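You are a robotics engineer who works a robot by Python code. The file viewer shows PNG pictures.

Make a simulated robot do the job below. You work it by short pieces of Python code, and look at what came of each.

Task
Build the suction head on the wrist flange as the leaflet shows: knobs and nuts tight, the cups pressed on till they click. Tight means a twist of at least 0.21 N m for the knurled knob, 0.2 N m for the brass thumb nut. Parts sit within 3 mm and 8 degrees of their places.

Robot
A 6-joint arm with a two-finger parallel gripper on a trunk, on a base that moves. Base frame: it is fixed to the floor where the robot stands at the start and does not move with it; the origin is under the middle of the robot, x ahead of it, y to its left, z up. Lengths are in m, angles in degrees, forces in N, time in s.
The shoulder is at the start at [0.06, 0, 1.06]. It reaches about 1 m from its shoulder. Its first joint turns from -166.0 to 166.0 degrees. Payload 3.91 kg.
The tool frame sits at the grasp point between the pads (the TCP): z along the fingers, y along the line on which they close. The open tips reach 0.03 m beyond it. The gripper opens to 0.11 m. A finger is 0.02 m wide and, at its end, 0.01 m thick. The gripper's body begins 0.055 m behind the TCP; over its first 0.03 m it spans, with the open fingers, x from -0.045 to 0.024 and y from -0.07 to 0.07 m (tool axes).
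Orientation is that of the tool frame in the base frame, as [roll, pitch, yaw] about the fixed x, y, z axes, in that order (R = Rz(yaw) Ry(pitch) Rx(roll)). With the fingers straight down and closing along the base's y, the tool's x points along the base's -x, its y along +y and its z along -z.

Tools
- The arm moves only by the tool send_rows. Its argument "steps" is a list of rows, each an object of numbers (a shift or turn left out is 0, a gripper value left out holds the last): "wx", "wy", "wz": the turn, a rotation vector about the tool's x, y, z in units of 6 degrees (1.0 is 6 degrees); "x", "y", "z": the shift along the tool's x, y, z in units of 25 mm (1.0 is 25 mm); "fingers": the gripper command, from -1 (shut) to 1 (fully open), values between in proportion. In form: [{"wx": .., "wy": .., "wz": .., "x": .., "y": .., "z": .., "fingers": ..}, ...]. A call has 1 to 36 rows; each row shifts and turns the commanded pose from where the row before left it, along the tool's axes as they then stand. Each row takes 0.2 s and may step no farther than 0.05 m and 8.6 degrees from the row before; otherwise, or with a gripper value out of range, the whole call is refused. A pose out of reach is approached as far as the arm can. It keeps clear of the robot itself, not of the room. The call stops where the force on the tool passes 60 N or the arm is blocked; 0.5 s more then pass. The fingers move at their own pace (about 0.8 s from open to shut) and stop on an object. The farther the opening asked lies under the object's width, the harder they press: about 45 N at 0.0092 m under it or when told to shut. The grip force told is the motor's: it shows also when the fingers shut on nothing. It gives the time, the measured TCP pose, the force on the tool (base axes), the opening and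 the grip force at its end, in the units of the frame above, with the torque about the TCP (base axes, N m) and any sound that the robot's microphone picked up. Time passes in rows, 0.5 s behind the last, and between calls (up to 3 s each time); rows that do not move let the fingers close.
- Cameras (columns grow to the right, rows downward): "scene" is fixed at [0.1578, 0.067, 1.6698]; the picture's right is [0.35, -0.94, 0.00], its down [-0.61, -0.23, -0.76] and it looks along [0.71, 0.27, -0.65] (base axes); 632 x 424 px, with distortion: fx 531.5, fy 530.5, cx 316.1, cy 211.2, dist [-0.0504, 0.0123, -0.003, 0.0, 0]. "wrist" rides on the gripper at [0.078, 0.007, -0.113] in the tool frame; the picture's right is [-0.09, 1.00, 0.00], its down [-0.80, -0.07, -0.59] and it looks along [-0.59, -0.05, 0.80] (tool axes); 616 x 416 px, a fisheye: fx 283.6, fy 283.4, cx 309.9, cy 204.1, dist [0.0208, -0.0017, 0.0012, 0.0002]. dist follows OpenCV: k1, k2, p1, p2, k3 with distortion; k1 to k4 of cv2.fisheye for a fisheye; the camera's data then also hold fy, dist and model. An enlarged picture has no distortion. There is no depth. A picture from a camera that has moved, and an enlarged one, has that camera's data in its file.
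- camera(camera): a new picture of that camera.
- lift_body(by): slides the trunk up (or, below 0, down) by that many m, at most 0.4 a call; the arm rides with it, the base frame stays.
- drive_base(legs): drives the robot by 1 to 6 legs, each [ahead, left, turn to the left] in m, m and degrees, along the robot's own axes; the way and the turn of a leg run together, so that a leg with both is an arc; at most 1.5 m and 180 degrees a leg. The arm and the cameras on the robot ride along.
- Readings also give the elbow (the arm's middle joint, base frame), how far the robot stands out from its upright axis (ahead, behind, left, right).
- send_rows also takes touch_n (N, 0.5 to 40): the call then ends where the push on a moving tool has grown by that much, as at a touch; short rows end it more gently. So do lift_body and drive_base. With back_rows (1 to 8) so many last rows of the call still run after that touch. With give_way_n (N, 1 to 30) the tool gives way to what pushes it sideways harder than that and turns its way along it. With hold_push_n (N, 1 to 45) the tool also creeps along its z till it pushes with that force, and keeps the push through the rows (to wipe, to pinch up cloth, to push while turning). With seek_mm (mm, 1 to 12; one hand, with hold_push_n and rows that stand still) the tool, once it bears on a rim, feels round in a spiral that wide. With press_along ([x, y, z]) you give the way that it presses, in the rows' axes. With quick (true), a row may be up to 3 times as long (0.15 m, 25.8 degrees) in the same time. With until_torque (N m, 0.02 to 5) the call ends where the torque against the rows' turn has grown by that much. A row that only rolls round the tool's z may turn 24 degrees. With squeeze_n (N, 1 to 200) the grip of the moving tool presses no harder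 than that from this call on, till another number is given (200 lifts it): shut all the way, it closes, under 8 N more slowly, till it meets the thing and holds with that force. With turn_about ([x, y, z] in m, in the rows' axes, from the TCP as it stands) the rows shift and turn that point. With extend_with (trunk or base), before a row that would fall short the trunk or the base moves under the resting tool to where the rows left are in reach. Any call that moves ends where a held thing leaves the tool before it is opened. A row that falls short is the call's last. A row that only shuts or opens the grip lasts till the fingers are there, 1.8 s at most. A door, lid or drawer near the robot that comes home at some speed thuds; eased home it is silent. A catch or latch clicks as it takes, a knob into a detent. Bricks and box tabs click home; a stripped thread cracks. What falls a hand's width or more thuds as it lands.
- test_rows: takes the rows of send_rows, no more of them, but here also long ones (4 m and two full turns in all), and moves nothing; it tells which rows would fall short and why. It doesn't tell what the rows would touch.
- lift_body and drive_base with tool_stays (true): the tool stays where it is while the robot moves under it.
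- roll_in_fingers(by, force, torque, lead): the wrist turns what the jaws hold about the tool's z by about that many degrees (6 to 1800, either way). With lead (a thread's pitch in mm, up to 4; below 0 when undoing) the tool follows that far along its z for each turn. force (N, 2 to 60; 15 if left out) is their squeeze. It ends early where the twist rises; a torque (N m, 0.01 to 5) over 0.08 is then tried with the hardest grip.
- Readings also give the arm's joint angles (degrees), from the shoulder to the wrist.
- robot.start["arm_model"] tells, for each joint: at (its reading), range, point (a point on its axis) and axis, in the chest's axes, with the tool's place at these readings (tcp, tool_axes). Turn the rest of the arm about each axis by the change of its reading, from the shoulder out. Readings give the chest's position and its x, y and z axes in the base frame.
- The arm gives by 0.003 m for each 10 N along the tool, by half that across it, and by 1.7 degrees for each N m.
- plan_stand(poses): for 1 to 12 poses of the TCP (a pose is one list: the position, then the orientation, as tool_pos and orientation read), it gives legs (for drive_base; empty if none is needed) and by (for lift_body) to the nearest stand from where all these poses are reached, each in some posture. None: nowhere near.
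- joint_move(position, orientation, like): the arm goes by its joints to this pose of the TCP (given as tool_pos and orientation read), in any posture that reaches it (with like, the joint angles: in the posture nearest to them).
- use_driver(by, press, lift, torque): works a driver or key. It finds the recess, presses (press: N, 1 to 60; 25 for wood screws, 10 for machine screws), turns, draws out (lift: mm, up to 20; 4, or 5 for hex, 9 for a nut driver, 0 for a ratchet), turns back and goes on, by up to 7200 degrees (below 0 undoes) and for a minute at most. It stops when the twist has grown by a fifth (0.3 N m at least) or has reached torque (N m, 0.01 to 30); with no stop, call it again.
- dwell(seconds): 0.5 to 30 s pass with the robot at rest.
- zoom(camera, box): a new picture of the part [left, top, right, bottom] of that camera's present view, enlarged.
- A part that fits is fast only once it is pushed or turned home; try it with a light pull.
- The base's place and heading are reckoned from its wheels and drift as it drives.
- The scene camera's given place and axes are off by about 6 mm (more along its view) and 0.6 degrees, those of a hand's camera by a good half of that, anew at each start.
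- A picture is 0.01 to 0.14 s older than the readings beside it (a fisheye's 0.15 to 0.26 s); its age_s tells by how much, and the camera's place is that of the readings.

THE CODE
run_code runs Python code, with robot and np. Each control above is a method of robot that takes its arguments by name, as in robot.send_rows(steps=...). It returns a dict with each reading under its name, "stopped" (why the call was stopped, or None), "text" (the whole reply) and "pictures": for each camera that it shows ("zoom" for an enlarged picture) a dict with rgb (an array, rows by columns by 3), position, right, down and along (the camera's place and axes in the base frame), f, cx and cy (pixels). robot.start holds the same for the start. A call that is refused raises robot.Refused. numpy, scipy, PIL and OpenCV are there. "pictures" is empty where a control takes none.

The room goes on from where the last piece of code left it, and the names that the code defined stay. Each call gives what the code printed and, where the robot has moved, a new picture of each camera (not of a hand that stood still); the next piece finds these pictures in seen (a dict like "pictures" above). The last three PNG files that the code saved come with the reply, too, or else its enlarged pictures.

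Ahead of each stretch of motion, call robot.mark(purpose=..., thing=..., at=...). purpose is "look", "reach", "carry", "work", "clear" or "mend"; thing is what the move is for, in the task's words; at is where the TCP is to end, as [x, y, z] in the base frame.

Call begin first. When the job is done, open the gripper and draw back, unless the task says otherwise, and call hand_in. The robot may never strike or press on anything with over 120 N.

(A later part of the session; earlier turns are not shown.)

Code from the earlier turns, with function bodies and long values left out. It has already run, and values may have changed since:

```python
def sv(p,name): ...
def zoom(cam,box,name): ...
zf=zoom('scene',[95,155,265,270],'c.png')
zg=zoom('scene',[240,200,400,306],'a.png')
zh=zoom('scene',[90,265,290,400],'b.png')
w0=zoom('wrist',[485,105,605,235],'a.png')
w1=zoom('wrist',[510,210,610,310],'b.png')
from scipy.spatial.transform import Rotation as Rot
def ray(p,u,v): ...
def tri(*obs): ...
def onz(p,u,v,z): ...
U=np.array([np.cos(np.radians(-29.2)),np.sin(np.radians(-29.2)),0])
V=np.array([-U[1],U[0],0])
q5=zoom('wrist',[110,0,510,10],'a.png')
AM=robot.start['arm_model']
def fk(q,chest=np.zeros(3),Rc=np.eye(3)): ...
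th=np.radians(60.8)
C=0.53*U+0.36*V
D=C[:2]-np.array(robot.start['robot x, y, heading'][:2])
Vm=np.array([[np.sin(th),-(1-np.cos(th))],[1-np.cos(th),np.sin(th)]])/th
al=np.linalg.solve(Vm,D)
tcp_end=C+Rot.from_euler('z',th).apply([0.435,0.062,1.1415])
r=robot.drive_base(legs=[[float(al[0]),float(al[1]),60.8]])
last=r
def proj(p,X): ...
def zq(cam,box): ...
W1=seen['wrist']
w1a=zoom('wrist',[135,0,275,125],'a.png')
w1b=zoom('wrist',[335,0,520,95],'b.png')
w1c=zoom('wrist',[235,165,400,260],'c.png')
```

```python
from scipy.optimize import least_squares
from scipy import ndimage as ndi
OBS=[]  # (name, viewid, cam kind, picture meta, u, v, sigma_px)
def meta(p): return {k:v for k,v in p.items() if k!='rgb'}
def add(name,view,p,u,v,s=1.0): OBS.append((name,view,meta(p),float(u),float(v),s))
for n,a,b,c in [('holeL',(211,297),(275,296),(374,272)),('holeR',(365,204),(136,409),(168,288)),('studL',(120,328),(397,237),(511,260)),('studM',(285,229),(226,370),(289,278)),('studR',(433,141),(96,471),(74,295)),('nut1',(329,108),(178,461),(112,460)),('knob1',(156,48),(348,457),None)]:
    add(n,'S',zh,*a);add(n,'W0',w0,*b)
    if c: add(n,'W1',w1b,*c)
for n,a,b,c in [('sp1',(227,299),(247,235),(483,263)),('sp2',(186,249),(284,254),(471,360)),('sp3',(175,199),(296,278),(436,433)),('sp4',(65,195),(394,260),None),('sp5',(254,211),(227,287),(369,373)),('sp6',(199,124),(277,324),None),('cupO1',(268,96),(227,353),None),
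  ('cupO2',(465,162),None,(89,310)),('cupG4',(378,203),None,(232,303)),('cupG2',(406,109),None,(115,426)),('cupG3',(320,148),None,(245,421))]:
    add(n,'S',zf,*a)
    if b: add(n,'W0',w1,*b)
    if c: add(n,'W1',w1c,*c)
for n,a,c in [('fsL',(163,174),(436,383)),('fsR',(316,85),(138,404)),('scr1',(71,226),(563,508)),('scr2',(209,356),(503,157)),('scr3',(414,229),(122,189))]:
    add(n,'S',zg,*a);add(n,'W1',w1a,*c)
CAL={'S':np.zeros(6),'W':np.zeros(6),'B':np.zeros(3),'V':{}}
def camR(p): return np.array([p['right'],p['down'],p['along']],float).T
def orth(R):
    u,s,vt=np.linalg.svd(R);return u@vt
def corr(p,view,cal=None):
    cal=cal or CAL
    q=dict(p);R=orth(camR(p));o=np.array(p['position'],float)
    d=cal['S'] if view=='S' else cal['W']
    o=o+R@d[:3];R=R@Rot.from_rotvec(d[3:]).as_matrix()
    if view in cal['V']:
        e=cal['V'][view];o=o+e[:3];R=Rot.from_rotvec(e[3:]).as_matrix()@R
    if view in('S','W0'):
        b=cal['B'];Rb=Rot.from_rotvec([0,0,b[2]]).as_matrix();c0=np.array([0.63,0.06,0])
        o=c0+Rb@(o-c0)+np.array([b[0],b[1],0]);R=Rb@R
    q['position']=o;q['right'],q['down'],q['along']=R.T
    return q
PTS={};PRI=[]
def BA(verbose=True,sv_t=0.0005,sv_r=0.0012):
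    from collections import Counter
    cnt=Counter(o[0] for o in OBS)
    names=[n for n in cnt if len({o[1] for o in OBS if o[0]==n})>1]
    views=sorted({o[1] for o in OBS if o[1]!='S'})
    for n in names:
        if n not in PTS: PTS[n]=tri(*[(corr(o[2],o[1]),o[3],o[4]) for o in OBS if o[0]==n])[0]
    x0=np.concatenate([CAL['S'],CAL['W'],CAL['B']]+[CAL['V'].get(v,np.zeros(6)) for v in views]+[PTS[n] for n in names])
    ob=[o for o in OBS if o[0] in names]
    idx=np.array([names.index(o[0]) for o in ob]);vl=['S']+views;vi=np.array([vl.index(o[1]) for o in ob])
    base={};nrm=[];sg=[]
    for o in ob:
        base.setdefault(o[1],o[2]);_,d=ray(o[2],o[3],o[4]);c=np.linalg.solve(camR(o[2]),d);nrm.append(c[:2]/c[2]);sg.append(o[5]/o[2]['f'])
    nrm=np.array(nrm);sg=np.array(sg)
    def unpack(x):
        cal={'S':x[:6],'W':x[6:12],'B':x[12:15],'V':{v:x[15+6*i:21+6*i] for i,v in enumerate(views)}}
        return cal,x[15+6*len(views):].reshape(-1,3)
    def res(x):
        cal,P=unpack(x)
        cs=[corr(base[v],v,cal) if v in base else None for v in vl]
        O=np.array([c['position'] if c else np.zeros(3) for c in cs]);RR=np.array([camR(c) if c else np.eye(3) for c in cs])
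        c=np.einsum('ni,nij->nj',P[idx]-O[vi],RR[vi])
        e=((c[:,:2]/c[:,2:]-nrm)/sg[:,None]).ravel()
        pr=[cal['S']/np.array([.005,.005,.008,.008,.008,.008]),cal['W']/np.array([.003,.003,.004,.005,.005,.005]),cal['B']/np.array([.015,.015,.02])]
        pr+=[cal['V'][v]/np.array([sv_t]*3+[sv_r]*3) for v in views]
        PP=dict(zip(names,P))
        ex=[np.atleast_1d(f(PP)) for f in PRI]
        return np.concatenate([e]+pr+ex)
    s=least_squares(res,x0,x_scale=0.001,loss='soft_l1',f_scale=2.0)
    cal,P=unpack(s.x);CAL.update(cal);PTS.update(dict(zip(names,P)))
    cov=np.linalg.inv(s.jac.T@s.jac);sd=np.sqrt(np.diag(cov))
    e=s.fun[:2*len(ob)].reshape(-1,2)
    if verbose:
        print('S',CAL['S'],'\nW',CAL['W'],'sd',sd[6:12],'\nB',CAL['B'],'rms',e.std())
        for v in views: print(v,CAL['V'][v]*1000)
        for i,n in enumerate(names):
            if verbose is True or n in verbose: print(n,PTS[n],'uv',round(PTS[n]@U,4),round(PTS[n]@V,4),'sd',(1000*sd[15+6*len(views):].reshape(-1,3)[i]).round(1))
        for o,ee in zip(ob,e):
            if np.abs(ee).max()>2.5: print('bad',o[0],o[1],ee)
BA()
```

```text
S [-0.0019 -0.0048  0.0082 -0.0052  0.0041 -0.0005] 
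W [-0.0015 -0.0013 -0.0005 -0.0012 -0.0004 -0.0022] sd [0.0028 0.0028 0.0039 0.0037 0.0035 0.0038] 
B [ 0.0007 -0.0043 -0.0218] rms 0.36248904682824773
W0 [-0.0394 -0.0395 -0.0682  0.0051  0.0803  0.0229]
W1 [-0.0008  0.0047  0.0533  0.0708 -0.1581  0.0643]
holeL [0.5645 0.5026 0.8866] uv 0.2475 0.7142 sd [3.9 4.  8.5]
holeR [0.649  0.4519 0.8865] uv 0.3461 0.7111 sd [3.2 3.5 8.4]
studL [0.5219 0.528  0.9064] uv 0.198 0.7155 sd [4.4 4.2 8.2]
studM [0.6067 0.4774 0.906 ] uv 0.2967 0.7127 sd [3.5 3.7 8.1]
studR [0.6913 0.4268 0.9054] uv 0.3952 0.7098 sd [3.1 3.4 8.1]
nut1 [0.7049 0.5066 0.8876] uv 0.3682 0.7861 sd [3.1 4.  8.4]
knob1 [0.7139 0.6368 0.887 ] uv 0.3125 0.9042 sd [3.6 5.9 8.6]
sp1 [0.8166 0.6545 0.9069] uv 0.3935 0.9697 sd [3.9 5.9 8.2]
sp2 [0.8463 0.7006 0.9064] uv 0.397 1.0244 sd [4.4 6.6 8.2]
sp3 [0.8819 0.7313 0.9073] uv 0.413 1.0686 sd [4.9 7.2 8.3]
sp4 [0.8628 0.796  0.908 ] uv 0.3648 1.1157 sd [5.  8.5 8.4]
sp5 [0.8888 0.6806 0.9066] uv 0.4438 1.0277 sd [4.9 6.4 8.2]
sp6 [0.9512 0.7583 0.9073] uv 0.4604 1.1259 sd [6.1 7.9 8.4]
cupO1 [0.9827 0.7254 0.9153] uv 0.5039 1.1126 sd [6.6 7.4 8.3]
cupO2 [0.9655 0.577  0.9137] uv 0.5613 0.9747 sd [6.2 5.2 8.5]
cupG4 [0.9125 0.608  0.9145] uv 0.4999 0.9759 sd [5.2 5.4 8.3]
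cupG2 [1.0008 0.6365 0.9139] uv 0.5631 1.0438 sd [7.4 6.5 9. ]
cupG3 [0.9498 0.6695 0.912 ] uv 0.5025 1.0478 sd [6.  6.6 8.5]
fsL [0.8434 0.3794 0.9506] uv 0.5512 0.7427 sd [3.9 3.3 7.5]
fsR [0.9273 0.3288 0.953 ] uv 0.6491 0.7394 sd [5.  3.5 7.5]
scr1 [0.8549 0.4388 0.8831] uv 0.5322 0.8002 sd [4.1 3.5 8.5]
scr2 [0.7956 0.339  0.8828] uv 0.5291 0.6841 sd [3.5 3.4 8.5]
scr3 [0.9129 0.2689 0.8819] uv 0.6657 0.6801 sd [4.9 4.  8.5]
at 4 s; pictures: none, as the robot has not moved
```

```python
from scipy.spatial.transform import Slerp
def pose(r=None):
    r=r or last
    return np.array(r['tool_pos'],float),Rot.from_euler('xyz',r['orientation'],degrees=True).as_matrix()
def Rdown(psi,tilt=0):
    # psi: the way the hand camera looks (-tool x), tilt>0: fingers lean toward psi
    return Rot.from_euler('z',psi,degrees=True).as_matrix()@Rot.from_euler('y',-tilt,degrees=True).as_matrix()@np.diag([-1.,1,-1])
def psi_of(R): return np.degrees(np.arctan2(R[1,1],R[0,1]))-90
def g2f(g): return float(np.clip(2*g/0.11-1,-1,1))
def rows_from(Ps,Rs,gs=None):
    rows=[]
    for i in range(1,len(Ps)):
        d=Rs[i-1].T@(Ps[i]-Ps[i-1])/0.025;w=np.degrees(Rot.from_matrix(Rs[i-1].T@Rs[i]).as_rotvec())/6
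        row=dict(x=float(d[0]),y=float(d[1]),z=float(d[2]),wx=float(w[0]),wy=float(w[1]),wz=float(w[2]))
        if gs is not None and gs[i] is not None: row['fingers']=g2f(gs[i])
        rows.append(row)
    return rows
def path(wps,R1=None,gap=None,step=0.04,rot=(0.0,1.0),blend=0.04,start=None,gap_at=0.0,dpsi=None,nmin=2):
    p0,R0=start or pose()
    pts=[p0]+[np.array(w,float) for w in wps]
    dense=[pts[0]]
    for i in range(1,len(pts)-1):
        a,b,c=pts[i-1],pts[i],pts[i+1];la=np.linalg.norm(b-a);lc=np.linalg.norm(c-b)
        ba=min(blend,la*(0.5 if i>1 else 0.6));bc=min(blend,lc*(0.5 if i<len(pts)-2 else 0.6))
        A=b+(a-b)/la*ba;Cc=b+(c-b)/lc*bc
        for t in np.linspace(0,1,12): dense.append((1-t)**2*A+2*t*(1-t)*b+t*t*Cc)
    dense.append(pts[-1]);dense=np.array(dense)
    s=np.concatenate([[0],np.cumsum(np.linalg.norm(np.diff(dense,axis=0),axis=1)+1e-9)]);L=s[-1]
    R1=R0 if R1 is None else R1
    if dpsi is None:
        rv=Rot.from_matrix(R0.T@R1).as_rotvec();ang=np.degrees(np.linalg.norm(rv))
        Rf=lambda t:R0@Rot.from_rotvec(rv*t).as_matrix()
    else:
        Rz=lambda a:Rot.from_euler('z',a,degrees=True).as_matrix()
        rv=Rot.from_matrix(R0.T@Rz(-dpsi)@R1).as_rotvec()
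        Rf=lambda t:Rz(dpsi*t)@R0@Rot.from_rotvec(rv*t).as_matrix()
    for n in range(nmin,200):
        tm=(np.arange(n)+0.5)/n;k=min(0.5,2.0/n)
        vel=np.minimum(1,np.minimum(tm,1-tm)/k+0.1);t=np.concatenate([[0],np.cumsum(vel)]);t/=t[-1]
        Ps=np.stack([np.interp(t*L,s,dense[:,j]) for j in range(3)],1)
        Rs=[Rf(x) for x in np.clip((t-rot[0])/(rot[1]-rot[0]),0,1)]
        gs=[gap if x>=gap_at else None for x in t]
        rows=rows_from(Ps,Rs,gs)
        if all(np.linalg.norm([w['x'],w['y'],w['z']])*0.025<=step and np.linalg.norm([w['wx'],w['wy'],w['wz']])*6<=8.4 for w in rows): return rows
def show(r):
    p,R=pose(r)
    print('t',r['t'],'p',p,'psi %.2f'%psi_of(R),'z',R[:,2],'F',r['wrist_force'],'T',r['ft_torque'],'gap',r['finger_gap'],r['finger_force'],'j',r['joint angles'],'stop:',r['stopped'])
    known=('t:','tool_pos','orientation','wrist_force','ft_torque','finger_gap','finger_force','joint angles','elbow','trunk travel','robot x','stands out','chest ')
    for l in r['text'].split('\n'):
        if not l.startswith(known): print('   >',l)
def send(rows,**k):
    global last
    for i in range(0,len(rows),36):
        last=robot.send_rows(steps=rows[i:i+36],**k);show(last)
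        if last['stopped']: break
    return last
def mark(p,t,at): robot.mark(purpose=p,thing=t,at=[round(float(x),4) for x in at])
d=PTS['studL']-PTS['studR'];psi_rail=np.degrees(np.arctan2(d[1],d[0]));print(psi_rail)
c=(PTS['holeL']+PTS['holeR'])/2
tgt=np.array([c[0],c[1],0.99])
rows=path([tgt+[0,0,0.05],tgt],Rdown(psi_rail),gap=0.068,rot=(0,0.95),blend=0.08)
print(len(rows),robot.test_rows(steps=rows)['text'])
mark('reach','rail',tgt)
send(rows);print(tgt)
```

```text
149.1466062869676
13 every row is in reach
t 7.4 p [0.607  0.478  0.9906] psi -210.80 z [ 0.0006 -0.0024 -1.    ] F [-0.7, 0.1, -0.4] T [0.05, -0.01, -0.01] gap 0.0682 0.1 j [-47.7, 23.9, 0.0, 108.1, 0.0, 48.1, -41.0] stop: None
   > joints allow a turn about the tool's z of: [210.0, -130.0]
[0.6068 0.4773 0.99  ]
at 7 s; pictures: scene, wrist
```

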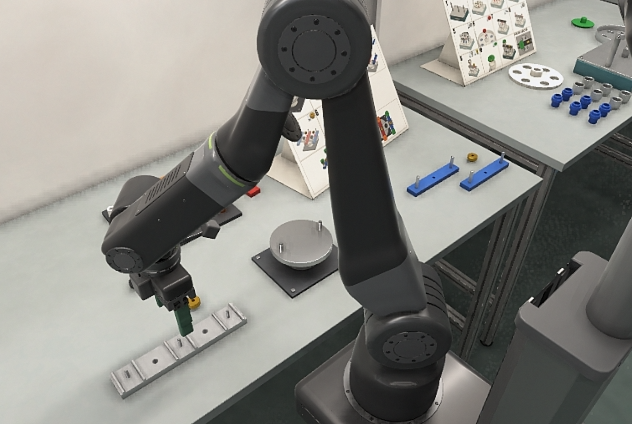

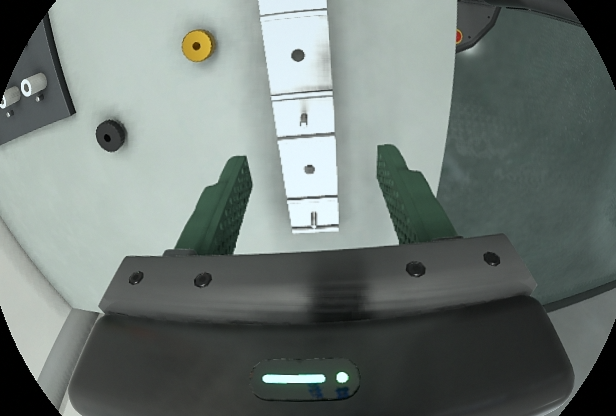

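```python
w2a=zoom('wrist',[235,10,370,240],'a.png')
w2b=zoom('wrist',[0,15,225,160],'b.png')
w2c=zoom('wrist',[170,130,450,260],'c.png')
```

```text
a.png 2.27 times; it has an f, cx and cy of its own 642.5 328.9 532.3 (616, 616, 3)
b.png 1.10 times; it has an f, cx and cy of its own 310.6 665.9 665.9 (616, 616, 3)
c.png 1.98 times; it has an f, cx and cy of its own 561.8 307.6 328.5 (616, 616, 3)
at 7 s; pictures: a.png, b.png, c.png
```

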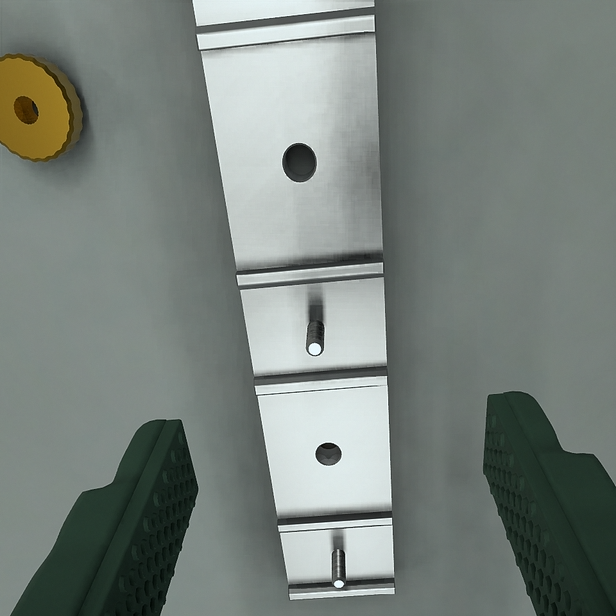

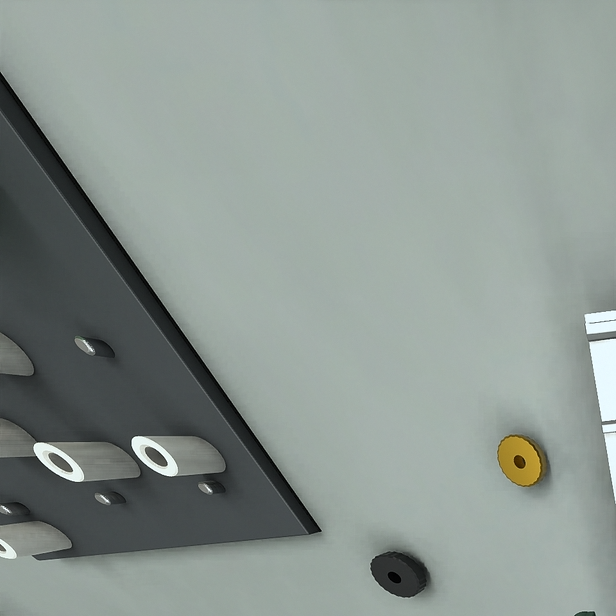

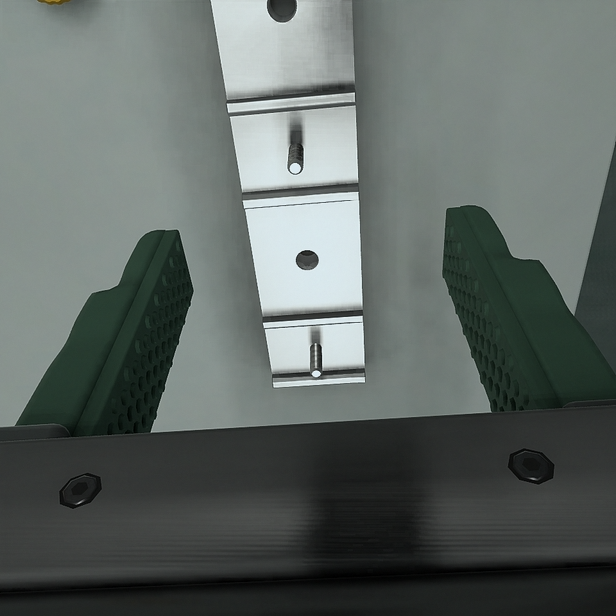

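```python
for n,a in [('holeR',(299.3,162.3)),('holeL',(328.5,454)),('studM',(315,349)),('studL',(338.7,583)),('nut1',(26,110))]: add(n,'W2',w2a,*a,s=0.7)
for n,a in [('knob1',(394.5,577.5)),('sp1',(155,456)),('sp2',(58.5,462))]: add(n,'W2',w2b,*a,s=0.7)
BA()
def totool(X,r=None):
    p,R=pose(r);return (np.array(X)-p)@R
def on_tool_z(pic,u,v,z,r=None):
    p,R=pose(r);o,d=ray(corr(pic,'cur'),u,v);o=R.T@(o-p);d=R.T@d;return o+d*(z-o[2])/d[2]
for u,v in [(181,419),(198,489),(488,394),(483,470)]:
    print(on_tool_z(w2a,u,v,0.03))
```

```text
S [-0.0008 -0.0079  0.0097 -0.0043  0.005  -0.0013] 
W [-0.0005  0.0018  0.0051 -0.0032 -0.0022 -0.0033] sd [0.0009 0.0023 0.0033 0.0023 0.0032 0.0038] 
B [-0.0051 -0.0019 -0.0195] rms 0.3866103394403433
W0 [-0.0635 -0.0328 -0.0203  0.2295  0.1112  0.03  ]
W1 [ 0.0965  0.0371 -0.0681 -0.0366 -0.5127  0.8998]
W2 [-0.0908 -0.035   0.062   0.0249  0.0456 -0.8501]
holeL [0.5663 0.5089 0.8796] uv 0.2461 0.7206 sd [1.5 1.4 4.8]
holeR [0.6522 0.4577 0.8796] uv 0.346 0.7178 sd [0.9 1.  5. ]
studL [0.5233 0.5346 0.8992] uv 0.196 0.7219 sd [1.8 1.7 4.7]
studM [0.6091 0.4834 0.8993] uv 0.2958 0.7191 sd [1.2 1.2 4.8]
studR [0.6945 0.4324 0.899 ] uv 0.3953 0.7163 sd [0.8 1.  5. ]
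nut1 [0.7084 0.5131 0.8809] uv 0.368 0.7935 sd [0.9 1.4 5. ]
knob1 [0.7161 0.6438 0.8809] uv 0.311 0.9113 sd [1.5 2.4 4.9]
sp1 [0.8211 0.6635 0.8996] uv 0.3931 0.9798 sd [1.7 2.3 4.7]
sp2 [0.8512 0.71   0.8994] uv 0.3966 1.0351 sd [2.  2.6 4.7]
sp3 [0.8873 0.7414 0.9001] uv 0.4129 1.0801 sd [2.3 2.8 4.8]
sp4 [0.8676 0.8065 0.9008] uv 0.3639 1.1273 sd [2.9 3.6 4.8]
sp5 [0.8943 0.69   0.8995] uv 0.444 1.0386 sd [2.1 2.5 4.8]
sp6 [0.957  0.7685 0.9004] uv 0.4604 1.1377 sd [3.3 3.6 4.9]
cupO1 [0.9888 0.7352 0.9087] uv 0.5045 1.1242 sd [3.5 3.5 5. ]
cupO2 [0.9725 0.5854 0.9065] uv 0.5633 0.9854 sd [2.9 2.5 5.5]
cupG4 [0.9185 0.6165 0.9075] uv 0.501 0.9863 sd [2.3 2.4 5.1]
cupG2 [1.0091 0.6465 0.9056] uv 0.5655 1.0567 sd [3.9 3.3 5.8]
cupG3 [0.9568 0.6794 0.9044] uv 0.5037 1.0599 sd [2.9 3.  5.2]
fsL [0.8479 0.3847 0.9453] uv 0.5525 0.7495 sd [1.4 1.  5.1]
fsR [0.9325 0.3337 0.9481] uv 0.6513 0.7462 sd [2.1 1.3 5.2]
scr1 [0.8598 0.4448 0.8768] uv 0.5336 0.8078 sd [1.4 1.3 5.3]
scr2 [0.8    0.3439 0.8766] uv 0.5306 0.6905 sd [1.  0.9 5.3]
scr3 [0.9184 0.2732 0.8762] uv 0.6684 0.6866 sd [1.8 1.4 5.5]
[ 0.0075 -0.0359  0.03  ]
[-0.0125 -0.036   0.03  ]
[0.0078 0.0368 0.03  ]
[-0.0128  0.0368  0.03  ]
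at 7 s; pictures: none, as the robot has not moved
```

```python
def vert_h(pic,top,bot,ztop):
    # height of a vertical edge whose top is at ztop
    X=onz(pic,*top,ztop);o,d=ray(pic,*bot);t=((X-o)[:2]@d[:2])/(d[:2]@d[:2]);return X,o+t*d
zr=0.8796
c2=corr(w2a,'W2')
E=[onz(c2,u,v,zr) for u,v in [(204,70),(377,60),(275,500),(391,500),(282.3,162),(316.5,162),(289,599),(395,594)]]
for e in E: print(totool(e))
sz=zq('scene',[205,295,255,330]);sv(sz,'a.png')
sz2=zq('scene',[100,362,160,402]);sv(sz2,'b.png')
sz3=zq('scene',[268,212,338,260]);sv(sz3,'c.png')
```

```text
[ 0.0737 -0.0299  0.1111]
[0.0718 0.0182 0.1112]
[-0.0707 -0.0297  0.1108]
[-0.0748  0.0179  0.1109]
[ 0.0496 -0.011   0.1111]
[ 0.0487 -0.0008  0.1111]
[-0.1259 -0.0308  0.1107]
[-0.1269  0.0182  0.1108]
at 7 s; pictures: a.png, b.png, c.png
```

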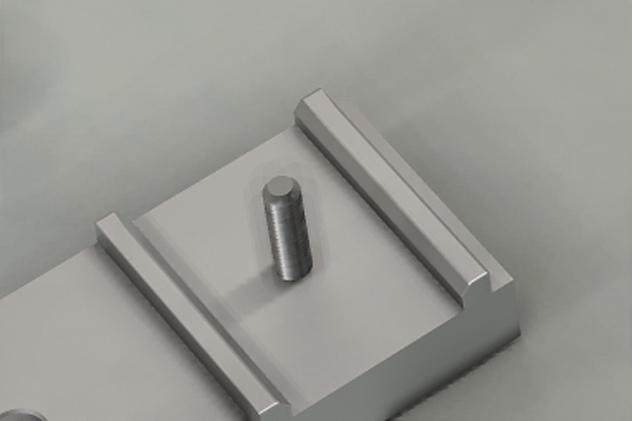

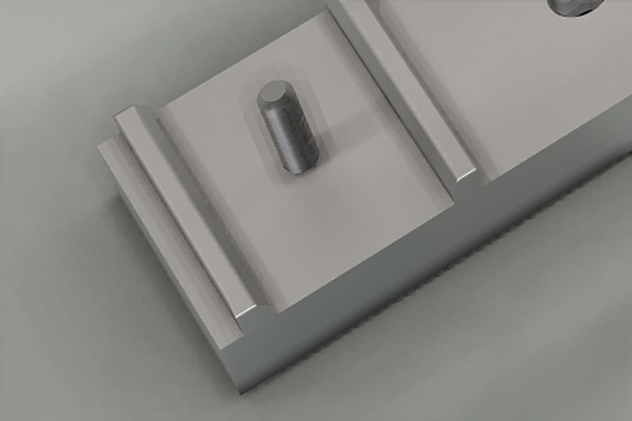

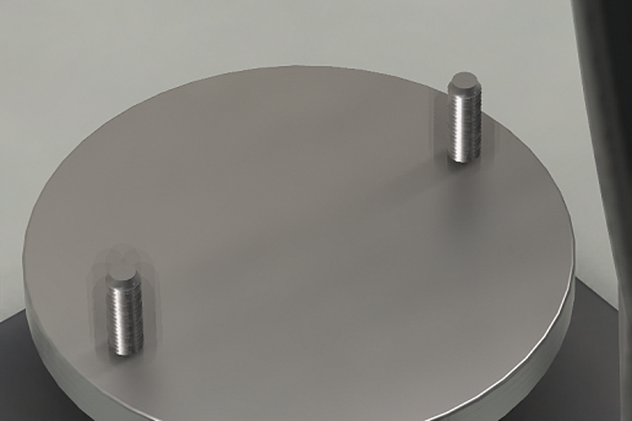

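```python
cs=lambda p:corr(p,'S')
print(vert_h(cs(sz),(513,281),(520,336),zr))
print(vert_h(cs(sz2),(218,349),(241,395),zr))
# rib spacing (feet) and height
a=onz(cs(sz),464,311,zr);b=onz(cs(sz),293,416,zr);c_=onz(cs(sz),493,293,zr);print('between ribs',np.linalg.norm(a-b),'rib w',np.linalg.norm(a-c_))
o,d=ray(cs(sz),477,276);m=(a+c_)/2;t=((m-o)[:2]@d[:2])/(d[:2]@d[:2]);print('rib top',o+t*d-m)
print('stud',vert_h(cs(sz),(281,186),(295,268),0.899))
print('fl',vert_h(cs(sz3),(122,272),(125,345),0.9465),vert_h(cs(sz3),(464,80),(463,153),0.9465))
print('stud dia',35/sz3['f']*np.linalg.norm(PTS['fsL']-sz3['position']))
```

```text
(array([0.7038, 0.3989, 0.8796]), array([0.7038, 0.3989, 0.8658]))
(array([0.4897, 0.5274, 0.8796]), array([0.49  , 0.5272, 0.8652]))
between ribs 0.031195774183758896 rib w 0.005409465175710498
rib top [ 0.0002 -0.0003  0.0064]
stud (array([0.6954, 0.4325, 0.899 ]), array([0.6954, 0.4324, 0.8788]))
fl (array([0.8487, 0.3859, 0.9465]), array([0.8486, 0.3861, 0.9236])) (array([0.9349, 0.3347, 0.9465]), array([0.9349, 0.3347, 0.9233]))
stud dia 0.007898043735187583
at 7 s; pictures: none, as the robot has not moved
```

```python
c=(PTS['holeL']+PTS['holeR'])/2
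d=PTS['studL']-PTS['studR'];psi_rail=np.degrees(np.arctan2(d[1],d[0]))
tgt=np.array([c[0],c[1],0.909])
mark('reach','rail',[c[0],c[1],0.898])
send(path([tgt+[0,0,0.04],tgt],Rdown(psi_rail),blend=0.02,step=0.03))
print(tgt,psi_rail)
def zrows(d,step): 
    n=int(np.ceil(abs(d)/step-1e-9));return [dict(z=d/n/0.025) for _ in range(n)]
w3=zq('wrist',[170,20,450,260]);sv(w3,'a.png')
```

```text
t 9.2 p [0.6097 0.4812 0.9092] psi -210.80 z [ 0.0006 -0.0024 -1.    ] F [-0.5, 0.1, 0.2] T [-0.01, -0.03, -0.01] gap 0.0682 0.0 j [-47.1, 35.0, 0.0, 111.0, 0.0, 34.1, -41.6] stop: None
   > joints allow a turn about the tool's z of: [210.0, -130.0]
[0.6093 0.4833 0.909 ] 149.1784281907792
at 9 s; pictures: scene, wrist, a.png
```

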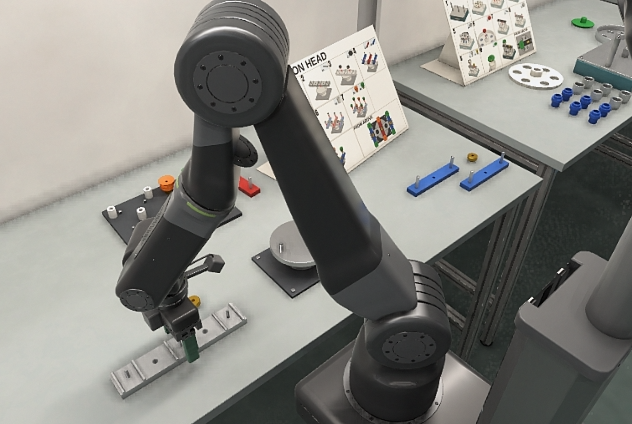

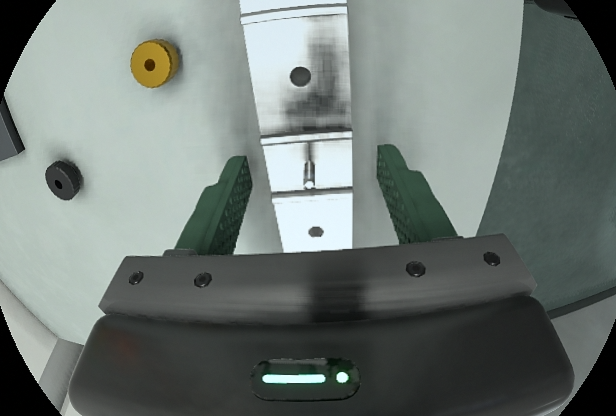

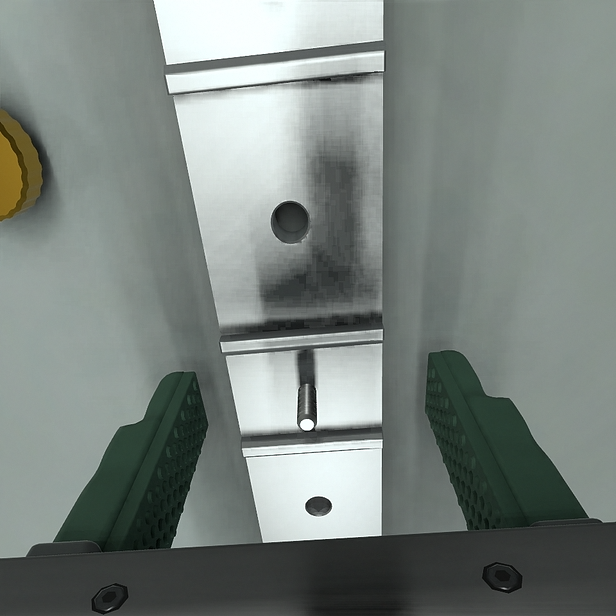

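```python
for n,a in [('holeR',(290.3,221.7)),('holeL',(318.2,506)),('studM',(307,425))]: add(n,'W3',w3,*a,s=0.7)
w3b=zoom('wrist',[35,30,190,210],'a.png')
print(proj(corr(w3b,'W3'),[PTS['nut1'],PTS['knob1']]))
print(proj(corr(w3,'W3'),[PTS['holeR'],PTS['holeL'],PTS['studM']]))
w3c=zoom('wrist',[200,135,420,215],'b.png')
```

```text
a.png 1.68 times; it has an f, cx and cy of its own 477.7 829.9 563.7 (616, 616, 3)
[[500.0561 274.5025]
 [258.2231 518.0088]]
[[291.9481 219.4199]
 [320.2065 505.3337]
 [308.8731 422.9324]]
b.png 2.61 times; it has an f, cx and cy of its own 741.3 307.5 389.8 (616, 616, 3)
at 9 s; pictures: a.png, b.png
```

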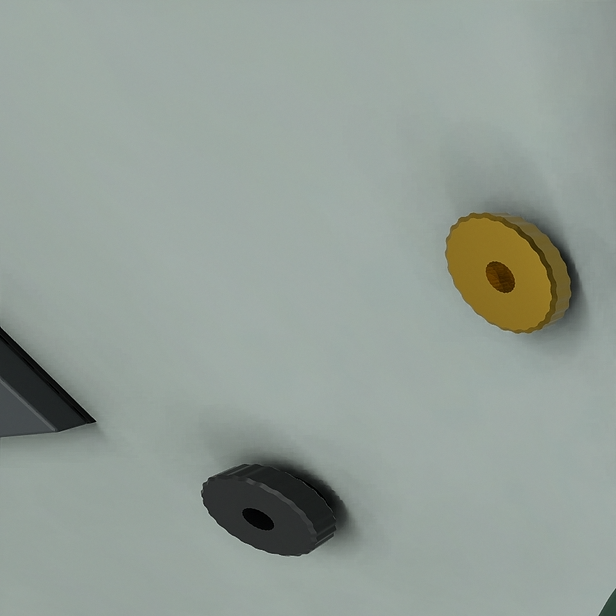

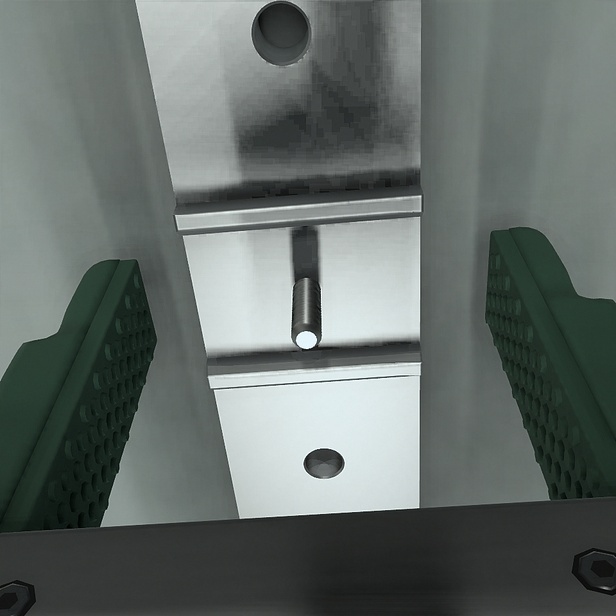

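```python
add('nut1','W3',w3b,500.5,277,0.7);add('knob1','W3',w3b,258,519,0.7)
BA(verbose=['holeL','holeR','nut1','knob1','fsL','fsR'],sv_t=0.0008,sv_r=0.002)
for u,v in [(135,260),(157,341),(491,231),(486,321)]: print(on_tool_z(w3c,u,v,0.03))
print(totool(PTS['holeL']),totool(PTS['holeR']))
```

```text
S [-0.0014 -0.008   0.0093 -0.0043  0.0049 -0.0013] 
W [-0.0003  0.0017  0.0051 -0.0026 -0.0019 -0.0032] sd [0.001  0.0023 0.0033 0.0023 0.0032 0.0038] 
B [-0.0054 -0.0027 -0.0198] rms 0.37314235877520663
W0 [-0.1569 -0.0998 -0.0841  0.5323  0.209   0.0914]
W1 [ 0.2378  0.1169 -0.0793 -0.0127 -0.9802  0.8825]
W2 [-0.3157  0.2615 -0.04    0.4345  0.128  -1.5552]
W3 [ 0.0897 -0.3771  0.1341 -0.1589 -0.1659  0.7172]
holeL [0.566  0.5092 0.8791] uv 0.2457 0.7206 sd [1.4 1.4 4.3]
holeR [0.652  0.4578 0.8792] uv 0.3457 0.7177 sd [1.1 1.1 4.4]
nut1 [0.7082 0.5133 0.8802] uv 0.3678 0.7936 sd [1.1 1.3 4.4]
knob1 [0.7159 0.644  0.8807] uv 0.3108 0.9115 sd [1.6 2.1 4.5]
fsL [0.848  0.3847 0.9449] uv 0.5526 0.7495 sd [1.3 1.2 4.6]
fsR [0.9328 0.3336 0.9476] uv 0.6515 0.7463 sd [1.8 1.5 4.7]
[ 0.0077 -0.0368  0.03  ]
[-0.0124 -0.0365  0.03  ]
[0.0078 0.0362 0.03  ]
[-0.0134  0.0363  0.03  ]
[-0.0519 -0.0017  0.03  ] [ 0.0482 -0.0016  0.0301]
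at 9 s; pictures: none, as the robot has not moved
```

```python
rows=[dict(x=-0.0015/0.025,y=-0.0015/0.025,z=0.004/0.025)]+zrows(0.020,0.002)
send(rows,touch_n=2.5)
```

```text
t 11.7 p [0.6076 0.4849 0.8905] psi -210.80 z [ 0.0006 -0.0024 -1.    ] F [0.1, 0.2, 0.0] T [0.01, -0.02, 0.03] gap 0.0682 0.0 j [-47.3, 38.0, 0.0, 110.8, 0.0, 31.3, -41.4] stop: stopped in row 10: the force on the tool changed by as much as was asked; the commanded pose now lies on the row's line, as far along as the tool got
   > joints allow a turn about the tool's z of: [210.0, -130.0]
   > stopped in row 10: the force on the tool changed by as much as was asked; the commanded pose now lies on the row's line, as far along as the tool got
at 12 s; pictures: scene, wrist
```

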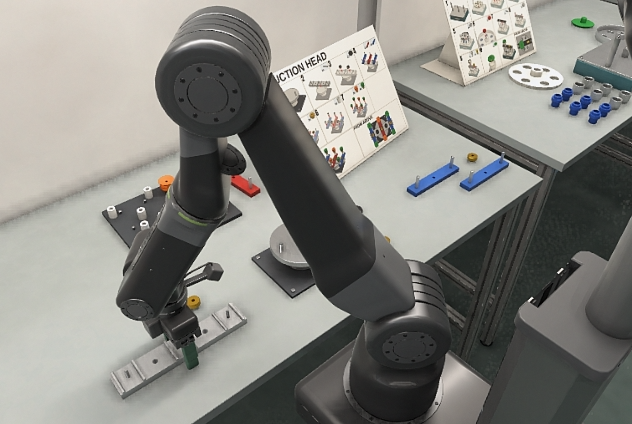

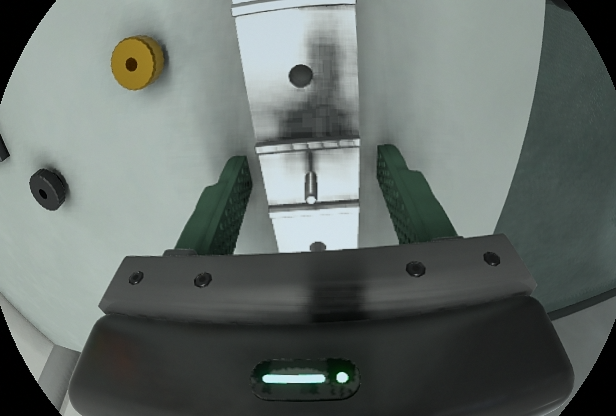

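```python
w4=zoom('wrist',[215,50,405,255],'a.png');r4=last
w4b=zoom('wrist',[20,25,175,220],'b.png')
print(proj(corr(w4,'W4'),[PTS['holeR'],PTS['holeL'],PTS['studM']]),proj(corr(w4b,'W4'),[PTS['nut1'],PTS['knob1']]))
```

```text
a.png 2.67 times; it has an f, cx and cy of its own 757.2 307.5 473.4 (616, 616, 3)
b.png 0.97 times; it has an f, cx and cy of its own 276.2 592.1 592.1 (616, 616, 3)
[[280.5568 110.3632]
 [328.4512 592.3197]
 [309.9303 465.7818]] [[372.2595 421.7597]
 [224.7304 578.9343]]
at 12 s; pictures: a.png, b.png
```

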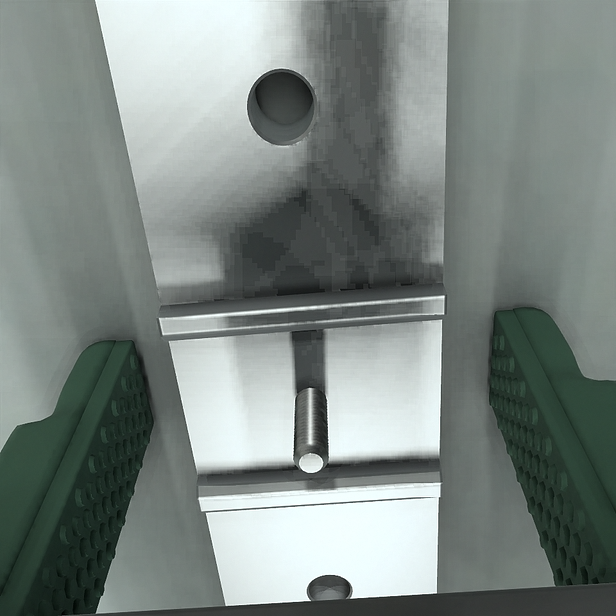

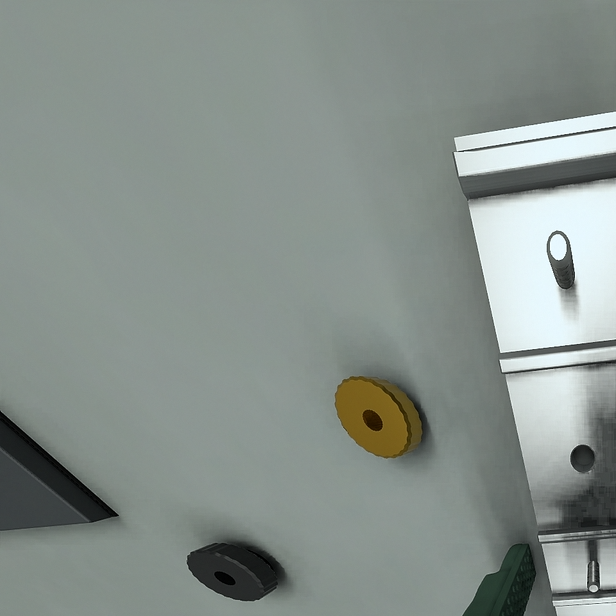

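```python
for n,a in [('holeR',(281.3,107)),('holeL',(329.3,590.5)),('studM',(310.5,463))]: add(n,'W4',w4,*a,s=0.7)
add('nut1','W4',w4b,372.5,420,0.7);add('knob1','W4',w4b,224.7,578.3,0.7);add('studR','W4',w4b,559,246,0.8)
# finger corner observations as normalised camera coords
pW,RW=pose(r4)
camT_o=RW.T@(w4['position']-pW);camT_R=RW.T@orth(camR(w4));print(camT_o,camT_R)
FC=[((133,341),(0.01,-0.034)),((153,426),(-0.01,-0.034)),((495,311),(0.01,0.034)),((490,403),(-0.01,0.034))]
def fingres(PP,cal):
    o=camT_o+camT_R@cal['W'][:3];R=camT_R@Rot.from_rotvec(cal['W'][3:]).as_matrix()
    X=[]
    for (u,v),_ in FC:
        d=R@np.array([(u-w4['cx'])/w4['f'],(v-w4['cy'])/w4['f'],1]);X.append(o+d*(0.03-o[2])/d[2])
    X=np.array(X);fingres.X=X
    return [X[:,0].mean()/0.0007,X[:,1].mean()/0.0005,((X[2,0]+X[3,0])-(X[0,0]+X[1,0]))/2/0.0006]
import inspect
def BA(verbose=True,sv_t=0.0006,sv_r=0.0015):
    from collections import Counter
    cnt=Counter(o[0] for o in OBS)
    names=[n for n in cnt if len({o[1] for o in OBS if o[0]==n})>1]
    views=sorted({o[1] for o in OBS if o[1]!='S' and o[0] in names})
    for n in names:
        if n not in PTS: PTS[n]=tri(*[(corr(o[2],o[1]),o[3],o[4]) for o in OBS if o[0]==n])[0]
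    x0=np.concatenate([CAL['S'],CAL['W'],CAL['B']]+[CAL['V'].get(v,np.zeros(6)) for v in views]+[PTS[n] for n in names])
    ob=[o for o in OBS if o[0] in names]
    idx=np.array([names.index(o[0]) for o in ob]);vl=['S']+views;vi=np.array([vl.index(o[1]) for o in ob])
    base={};nrm=[];sg=[]
    for o in ob:
        base.setdefault(o[1],o[2]);_,d=ray(o[2],o[3],o[4]);c=np.linalg.solve(camR(o[2]),d);nrm.append(c[:2]/c[2]);sg.append(o[5]/o[2]['f'])
    nrm=np.array(nrm);sg=np.array(sg)
    def unpack(x):
        cal={'S':x[:6],'W':x[6:12],'B':x[12:15],'V':{v:x[15+6*i:21+6*i] for i,v in enumerate(views)}}
        return cal,x[15+6*len(views):].reshape(-1,3)
    def res(x):
        cal,P=unpack(x)
        cs=[corr(base[v],v,cal) for v in vl]
        O=np.array([c['position'] for c in cs]);RR=np.array([camR(c) for c in cs])
        c=np.einsum('ni,nij->nj',P[idx]-O[vi],RR[vi])
        e=((c[:,:2]/c[:,2:]-nrm)/sg[:,None]).ravel()
        pr=[cal['S']/np.array([.006,.006,.014,.008,.008,.008]),cal['W']/np.array([.003,.003,.008,.005,.005,.005]),cal['B']/np.array([.015,.015,.02])]
        pr+=[cal['V'][v]/np.array([sv_t]*3+[sv_r]*3) for v in views]
        PP=dict(zip(names,P))
        ex=[np.atleast_1d(f(PP,cal)) for f in PRI]
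        return np.concatenate([e]+pr+ex)
    s=least_squares(res,x0,x_scale=0.001,loss='soft_l1',f_scale=2.0,max_nfev=30)
    cal,P=unpack(s.x);CAL.update(cal);PTS.update(dict(zip(names,P)))
    cov=np.linalg.inv(s.jac.T@s.jac);sd=np.sqrt(np.diag(cov))
    e=s.fun[:2*len(ob)].reshape(-1,2)
    if verbose:
        print('S',CAL['S'],'\nW',CAL['W'],'sd',sd[6:12],'\nB',CAL['B'],'rms',e.std(),'priors',np.concatenate([np.atleast_1d(f(PTS,CAL)) for f in PRI]).round(1))
        for v in views[-4:]: print(v,(CAL['V'][v]*1000).round(1))
        for i,n in enumerate(names):
            if verbose is True or n in verbose: print(n,PTS[n],'sd',(1000*sd[15+6*len(views):].reshape(-1,3)[i]).round(1))
        for o,ee in zip(ob,e):
            if np.abs(ee).max()>2.5: print('bad',o[0],o[1],ee)
PRI[:]=[fingres,lambda P,c:((P['holeL'][2]+P['holeR'][2])/2-0.014-0.8605)/0.001,lambda P,c:[(P['fsL'][2]-P['fsR'][2])/0.0005,(np.linalg.norm(P['fsL']-P['fsR'])-np.linalg.norm(P['holeL']-P['holeR']))/0.0002]]
BA();print(fingres.X)
print(totool(PTS['holeL']),totool(PTS['holeR']))
```

```text
[ 0.0793  0.0079 -0.1128] [[-0.0893 -0.8015 -0.5913]
 [ 0.996  -0.0709 -0.0544]
 [ 0.0017 -0.5938  0.8046]]
S [ 0.0006 -0.0072  0.0115 -0.0067  0.0058  0.0009] 
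W [-0.0013 -0.0006  0.009  -0.0026 -0.0034 -0.0011] sd [0.0005 0.0007 0.001  0.0019 0.0024 0.0028] 
B [-0.0063 -0.0003 -0.0197] rms 0.4108913334854369 priors [-0.1  0.7 -0.3  0.1 -0.6  0. ]
W1 [-0.   0.3 -0.   0.7 -0.3  0.9]
W2 [-0.1  0.1 -0.1  0.2  0.1 -1.5]
W3 [ 0.2 -0.6  0.  -0.3 -0.3  0.6]
W4 [-0.1  0.1 -0.   0.2 -0.  -0.1]
holeL [0.5666 0.5102 0.8745] sd [0.8 0.7 1. ]
holeR [0.6524 0.4586 0.8746] sd [0.6 0.6 1. ]
studL [0.5236 0.5358 0.8944] sd [0.9 0.9 1. ]
studM [0.6094 0.4844 0.8945] sd [0.7 0.6 1. ]
studR [0.695  0.4326 0.8946] sd [0.6 0.6 1.2]
nut1 [0.7088 0.514  0.8755] sd [0.7 0.8 1.2]
knob1 [0.7169 0.6447 0.876 ] sd [1.  1.4 1.3]
sp1 [0.8223 0.6643 0.8944] sd [1.2 1.4 1.3]
sp2 [0.8526 0.7108 0.8942] sd [1.4 1.7 1.4]
sp3 [0.8888 0.7422 0.8949] sd [1.6 2.  1.7]
sp4 [0.8693 0.8075 0.8956] sd [2.4 2.7 1.9]
sp5 [0.8957 0.6906 0.8943] sd [1.5 1.8 1.7]
sp6 [0.9584 0.7688 0.8953] sd [2.7 2.8 2.1]
cupO1 [0.9901 0.7353 0.9036] sd [2.8 2.8 2.2]
cupO2 [0.974  0.5857 0.9008] sd [2.6 2.2 3.2]
cupG4 [0.9198 0.617  0.902 ] sd [1.8 1.9 2.5]
cupG2 [1.0111 0.6471 0.8997] sd [3.6 3.2 4. ]
cupG3 [0.9584 0.68   0.8988] sd [2.4 2.6 2.9]
fsL [0.8481 0.3847 0.9413] sd [0.9 0.9 1.6]
fsR [0.9339 0.3332 0.9416] sd [1.1 1.2 1.6]
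scr1 [0.8606 0.445  0.8713] sd [1.  1.  1.8]
scr2 [0.8004 0.344  0.8712] sd [0.8 0.8 1.5]
scr3 [0.9189 0.2729 0.8705] sd [1.2 1.2 1.8]
[[ 0.0101 -0.0349  0.03  ]
 [-0.0099 -0.0352  0.03  ]
 [ 0.0102  0.0357  0.03  ]
 [-0.0104  0.0358  0.03  ]]
[-0.0482 -0.0007  0.0159] [ 0.0519 -0.0004  0.016 ]
at 12 s; pictures: none, as the robot has not moved
```

```python
send([dict(x=0.001/0.025,z=-0.0025/0.025),dict(fingers=-1)])
assert 0.04<last['finger_gap']<0.052
p,R=pose();z_grasp=p[2]
fc=(PTS['fsL']+PTS['fsR'])/2;d=PTS['fsL']-PTS['fsR'];psi_f=np.degrees(np.arctan2(d[1],d[0]))
tgt=np.array([fc[0],fc[1],fc[2]+0.018+(z_grasp-0.8605)])
mark('carry','rail',tgt)
send(path([[p[0],p[1],1.005],[fc[0]-0.02*U[0],fc[1]-0.02*U[1],1.005],tgt],Rdown(psi_f),blend=0.07,step=0.035));print(tgt,psi_f)
```

```text
t 13.0 p [0.6094 0.4843 0.8933] psi -210.80 z [ 0.  0. -1.] F [-1.3, -1.4, -0.6] T [0.15, 0.11, 0.07] gap 0.0477 45.1 j [-47.1, 37.5, 0.0, 110.9, 0.0, 31.4, -41.6] stop: None
   > joints allow a turn about the tool's z of: [210.0, -130.0]
t 16.8 p [0.8926 0.3618 0.9919] psi -210.80 z [-0.0015  0.0009 -1.    ] F [-1.2, -0.1, -5.1] T [0.03, 0.0, 0.0] gap 0.0477 45.2 j [2.8, 20.6, 0.0, 112.5, 0.1, 46.8, -91.5] stop: None
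   > joints allow a turn about the tool's z of: [260.0, -80.0]
[0.891  0.359  0.9923] 149.04478169322067
at 17 s; pictures: scene, wrist
```

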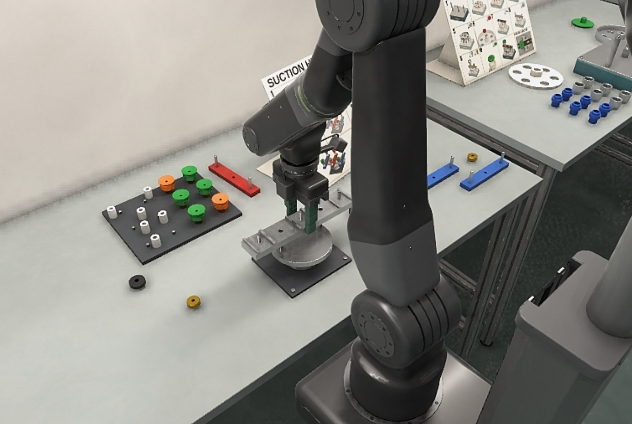

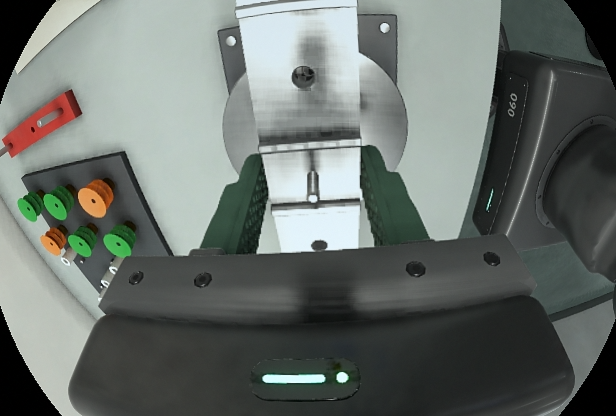

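```python
w5=zoom('wrist',[205,10,415,200],'a.png');r5=last
w5b=zoom('wrist',[280,52,326,98],'b.png')
s5=zoom('scene',[235,180,360,270],'c.png')
print(proj(corr(w5,'W5'),[PTS[n] for n in('scr1','scr2','scr3','fsR')]),proj(corr(w5b,'W5'),[PTS['fsR']]))
```

```text
a.png 2.36 times; it has an f, cx and cy of its own 668.7 307.5 597.5 (616, 616, 3)
b.png 8.10 times; it has an f, cx and cy of its own 2297.9 369.9 1439.2 (616, 616, 3)
c.png 4.66 times; it has an f, cx and cy of its own 2477.4 403.0 145.5 (421, 632, 3)
[[189.6125 558.0529]
 [483.6573 536.3342]
 [518.9368 101.4345]
 [305.4493 241.4493]] [[362.853  215.6783]]
at 17 s; pictures: a.png, b.png, c.png
```

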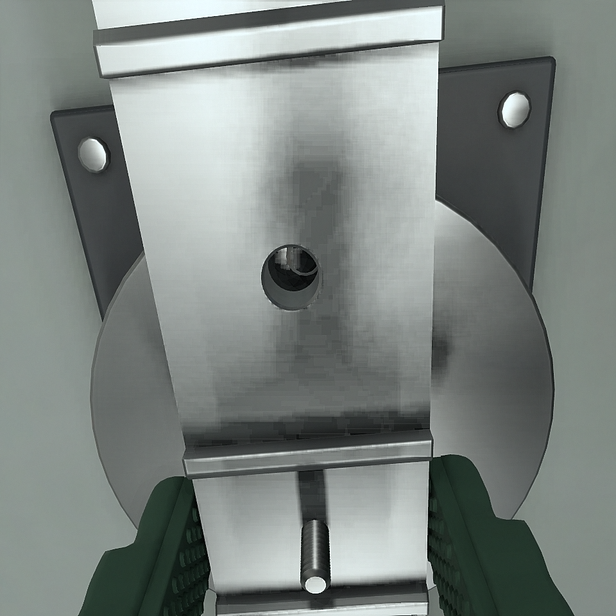

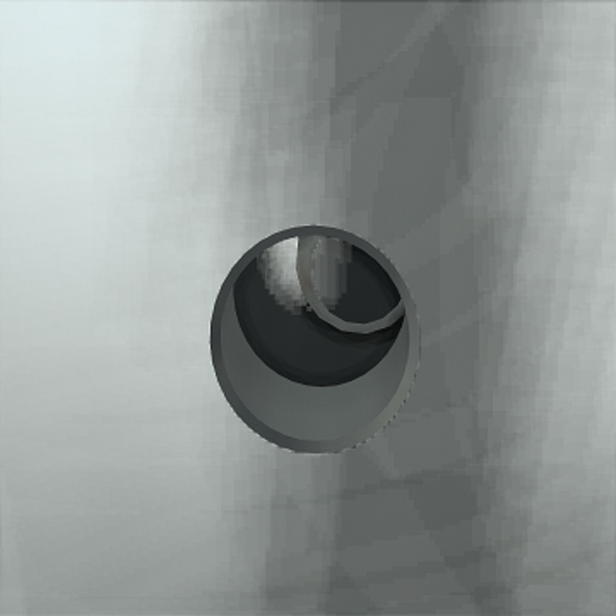

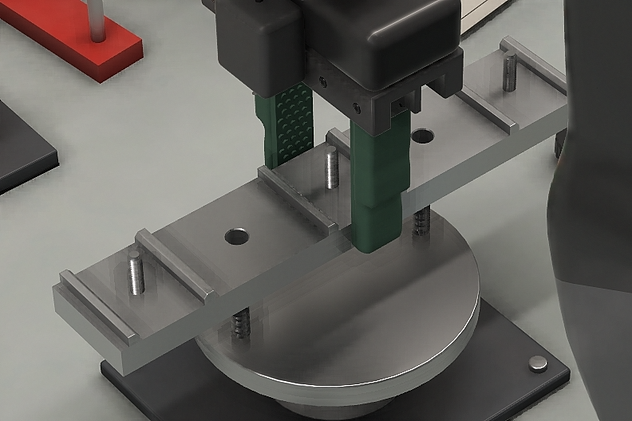

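```python
add('fsR','W5',w5b,363,264,3);add('scr3','W5',w5,515,109,1)
w5c=zoom('wrist',[60,165,150,270],'a.png')
print(proj(corr(w5c,'W5'),[PTS[n] for n in('cupO2','cupG4','cupG3')]))
w5d=zoom('wrist',[290,150,345,256],'b.png')
print(proj(corr(w5d,'W5'),[pose()[0]+pose()[1]@np.array(x) for x in([-0.0495,0,0.0185],[0.0005,0,-0.0015])]))
s5b=zoom('scene',[270,200,330,256],'c.png')
```

```text
a.png 3.73 times; it has an f, cx and cy of its own 1058.2 1280.0 237.4 (616, 616, 3)
[[280.2115 209.833 ]
 [434.8375 406.51  ]
 [178.7734 412.0905]]
b.png 5.72 times; it has an f, cx and cy of its own 1622.1 263.2 314.4 (616, 616, 3)
[[309.5669 547.3529]
 [268.4173 273.1605]]
c.png 7.50 times; it has an f, cx and cy of its own 3984.6 436.5 84.3 (421, 632, 3)
at 17 s; pictures: a.png, b.png, c.png
```

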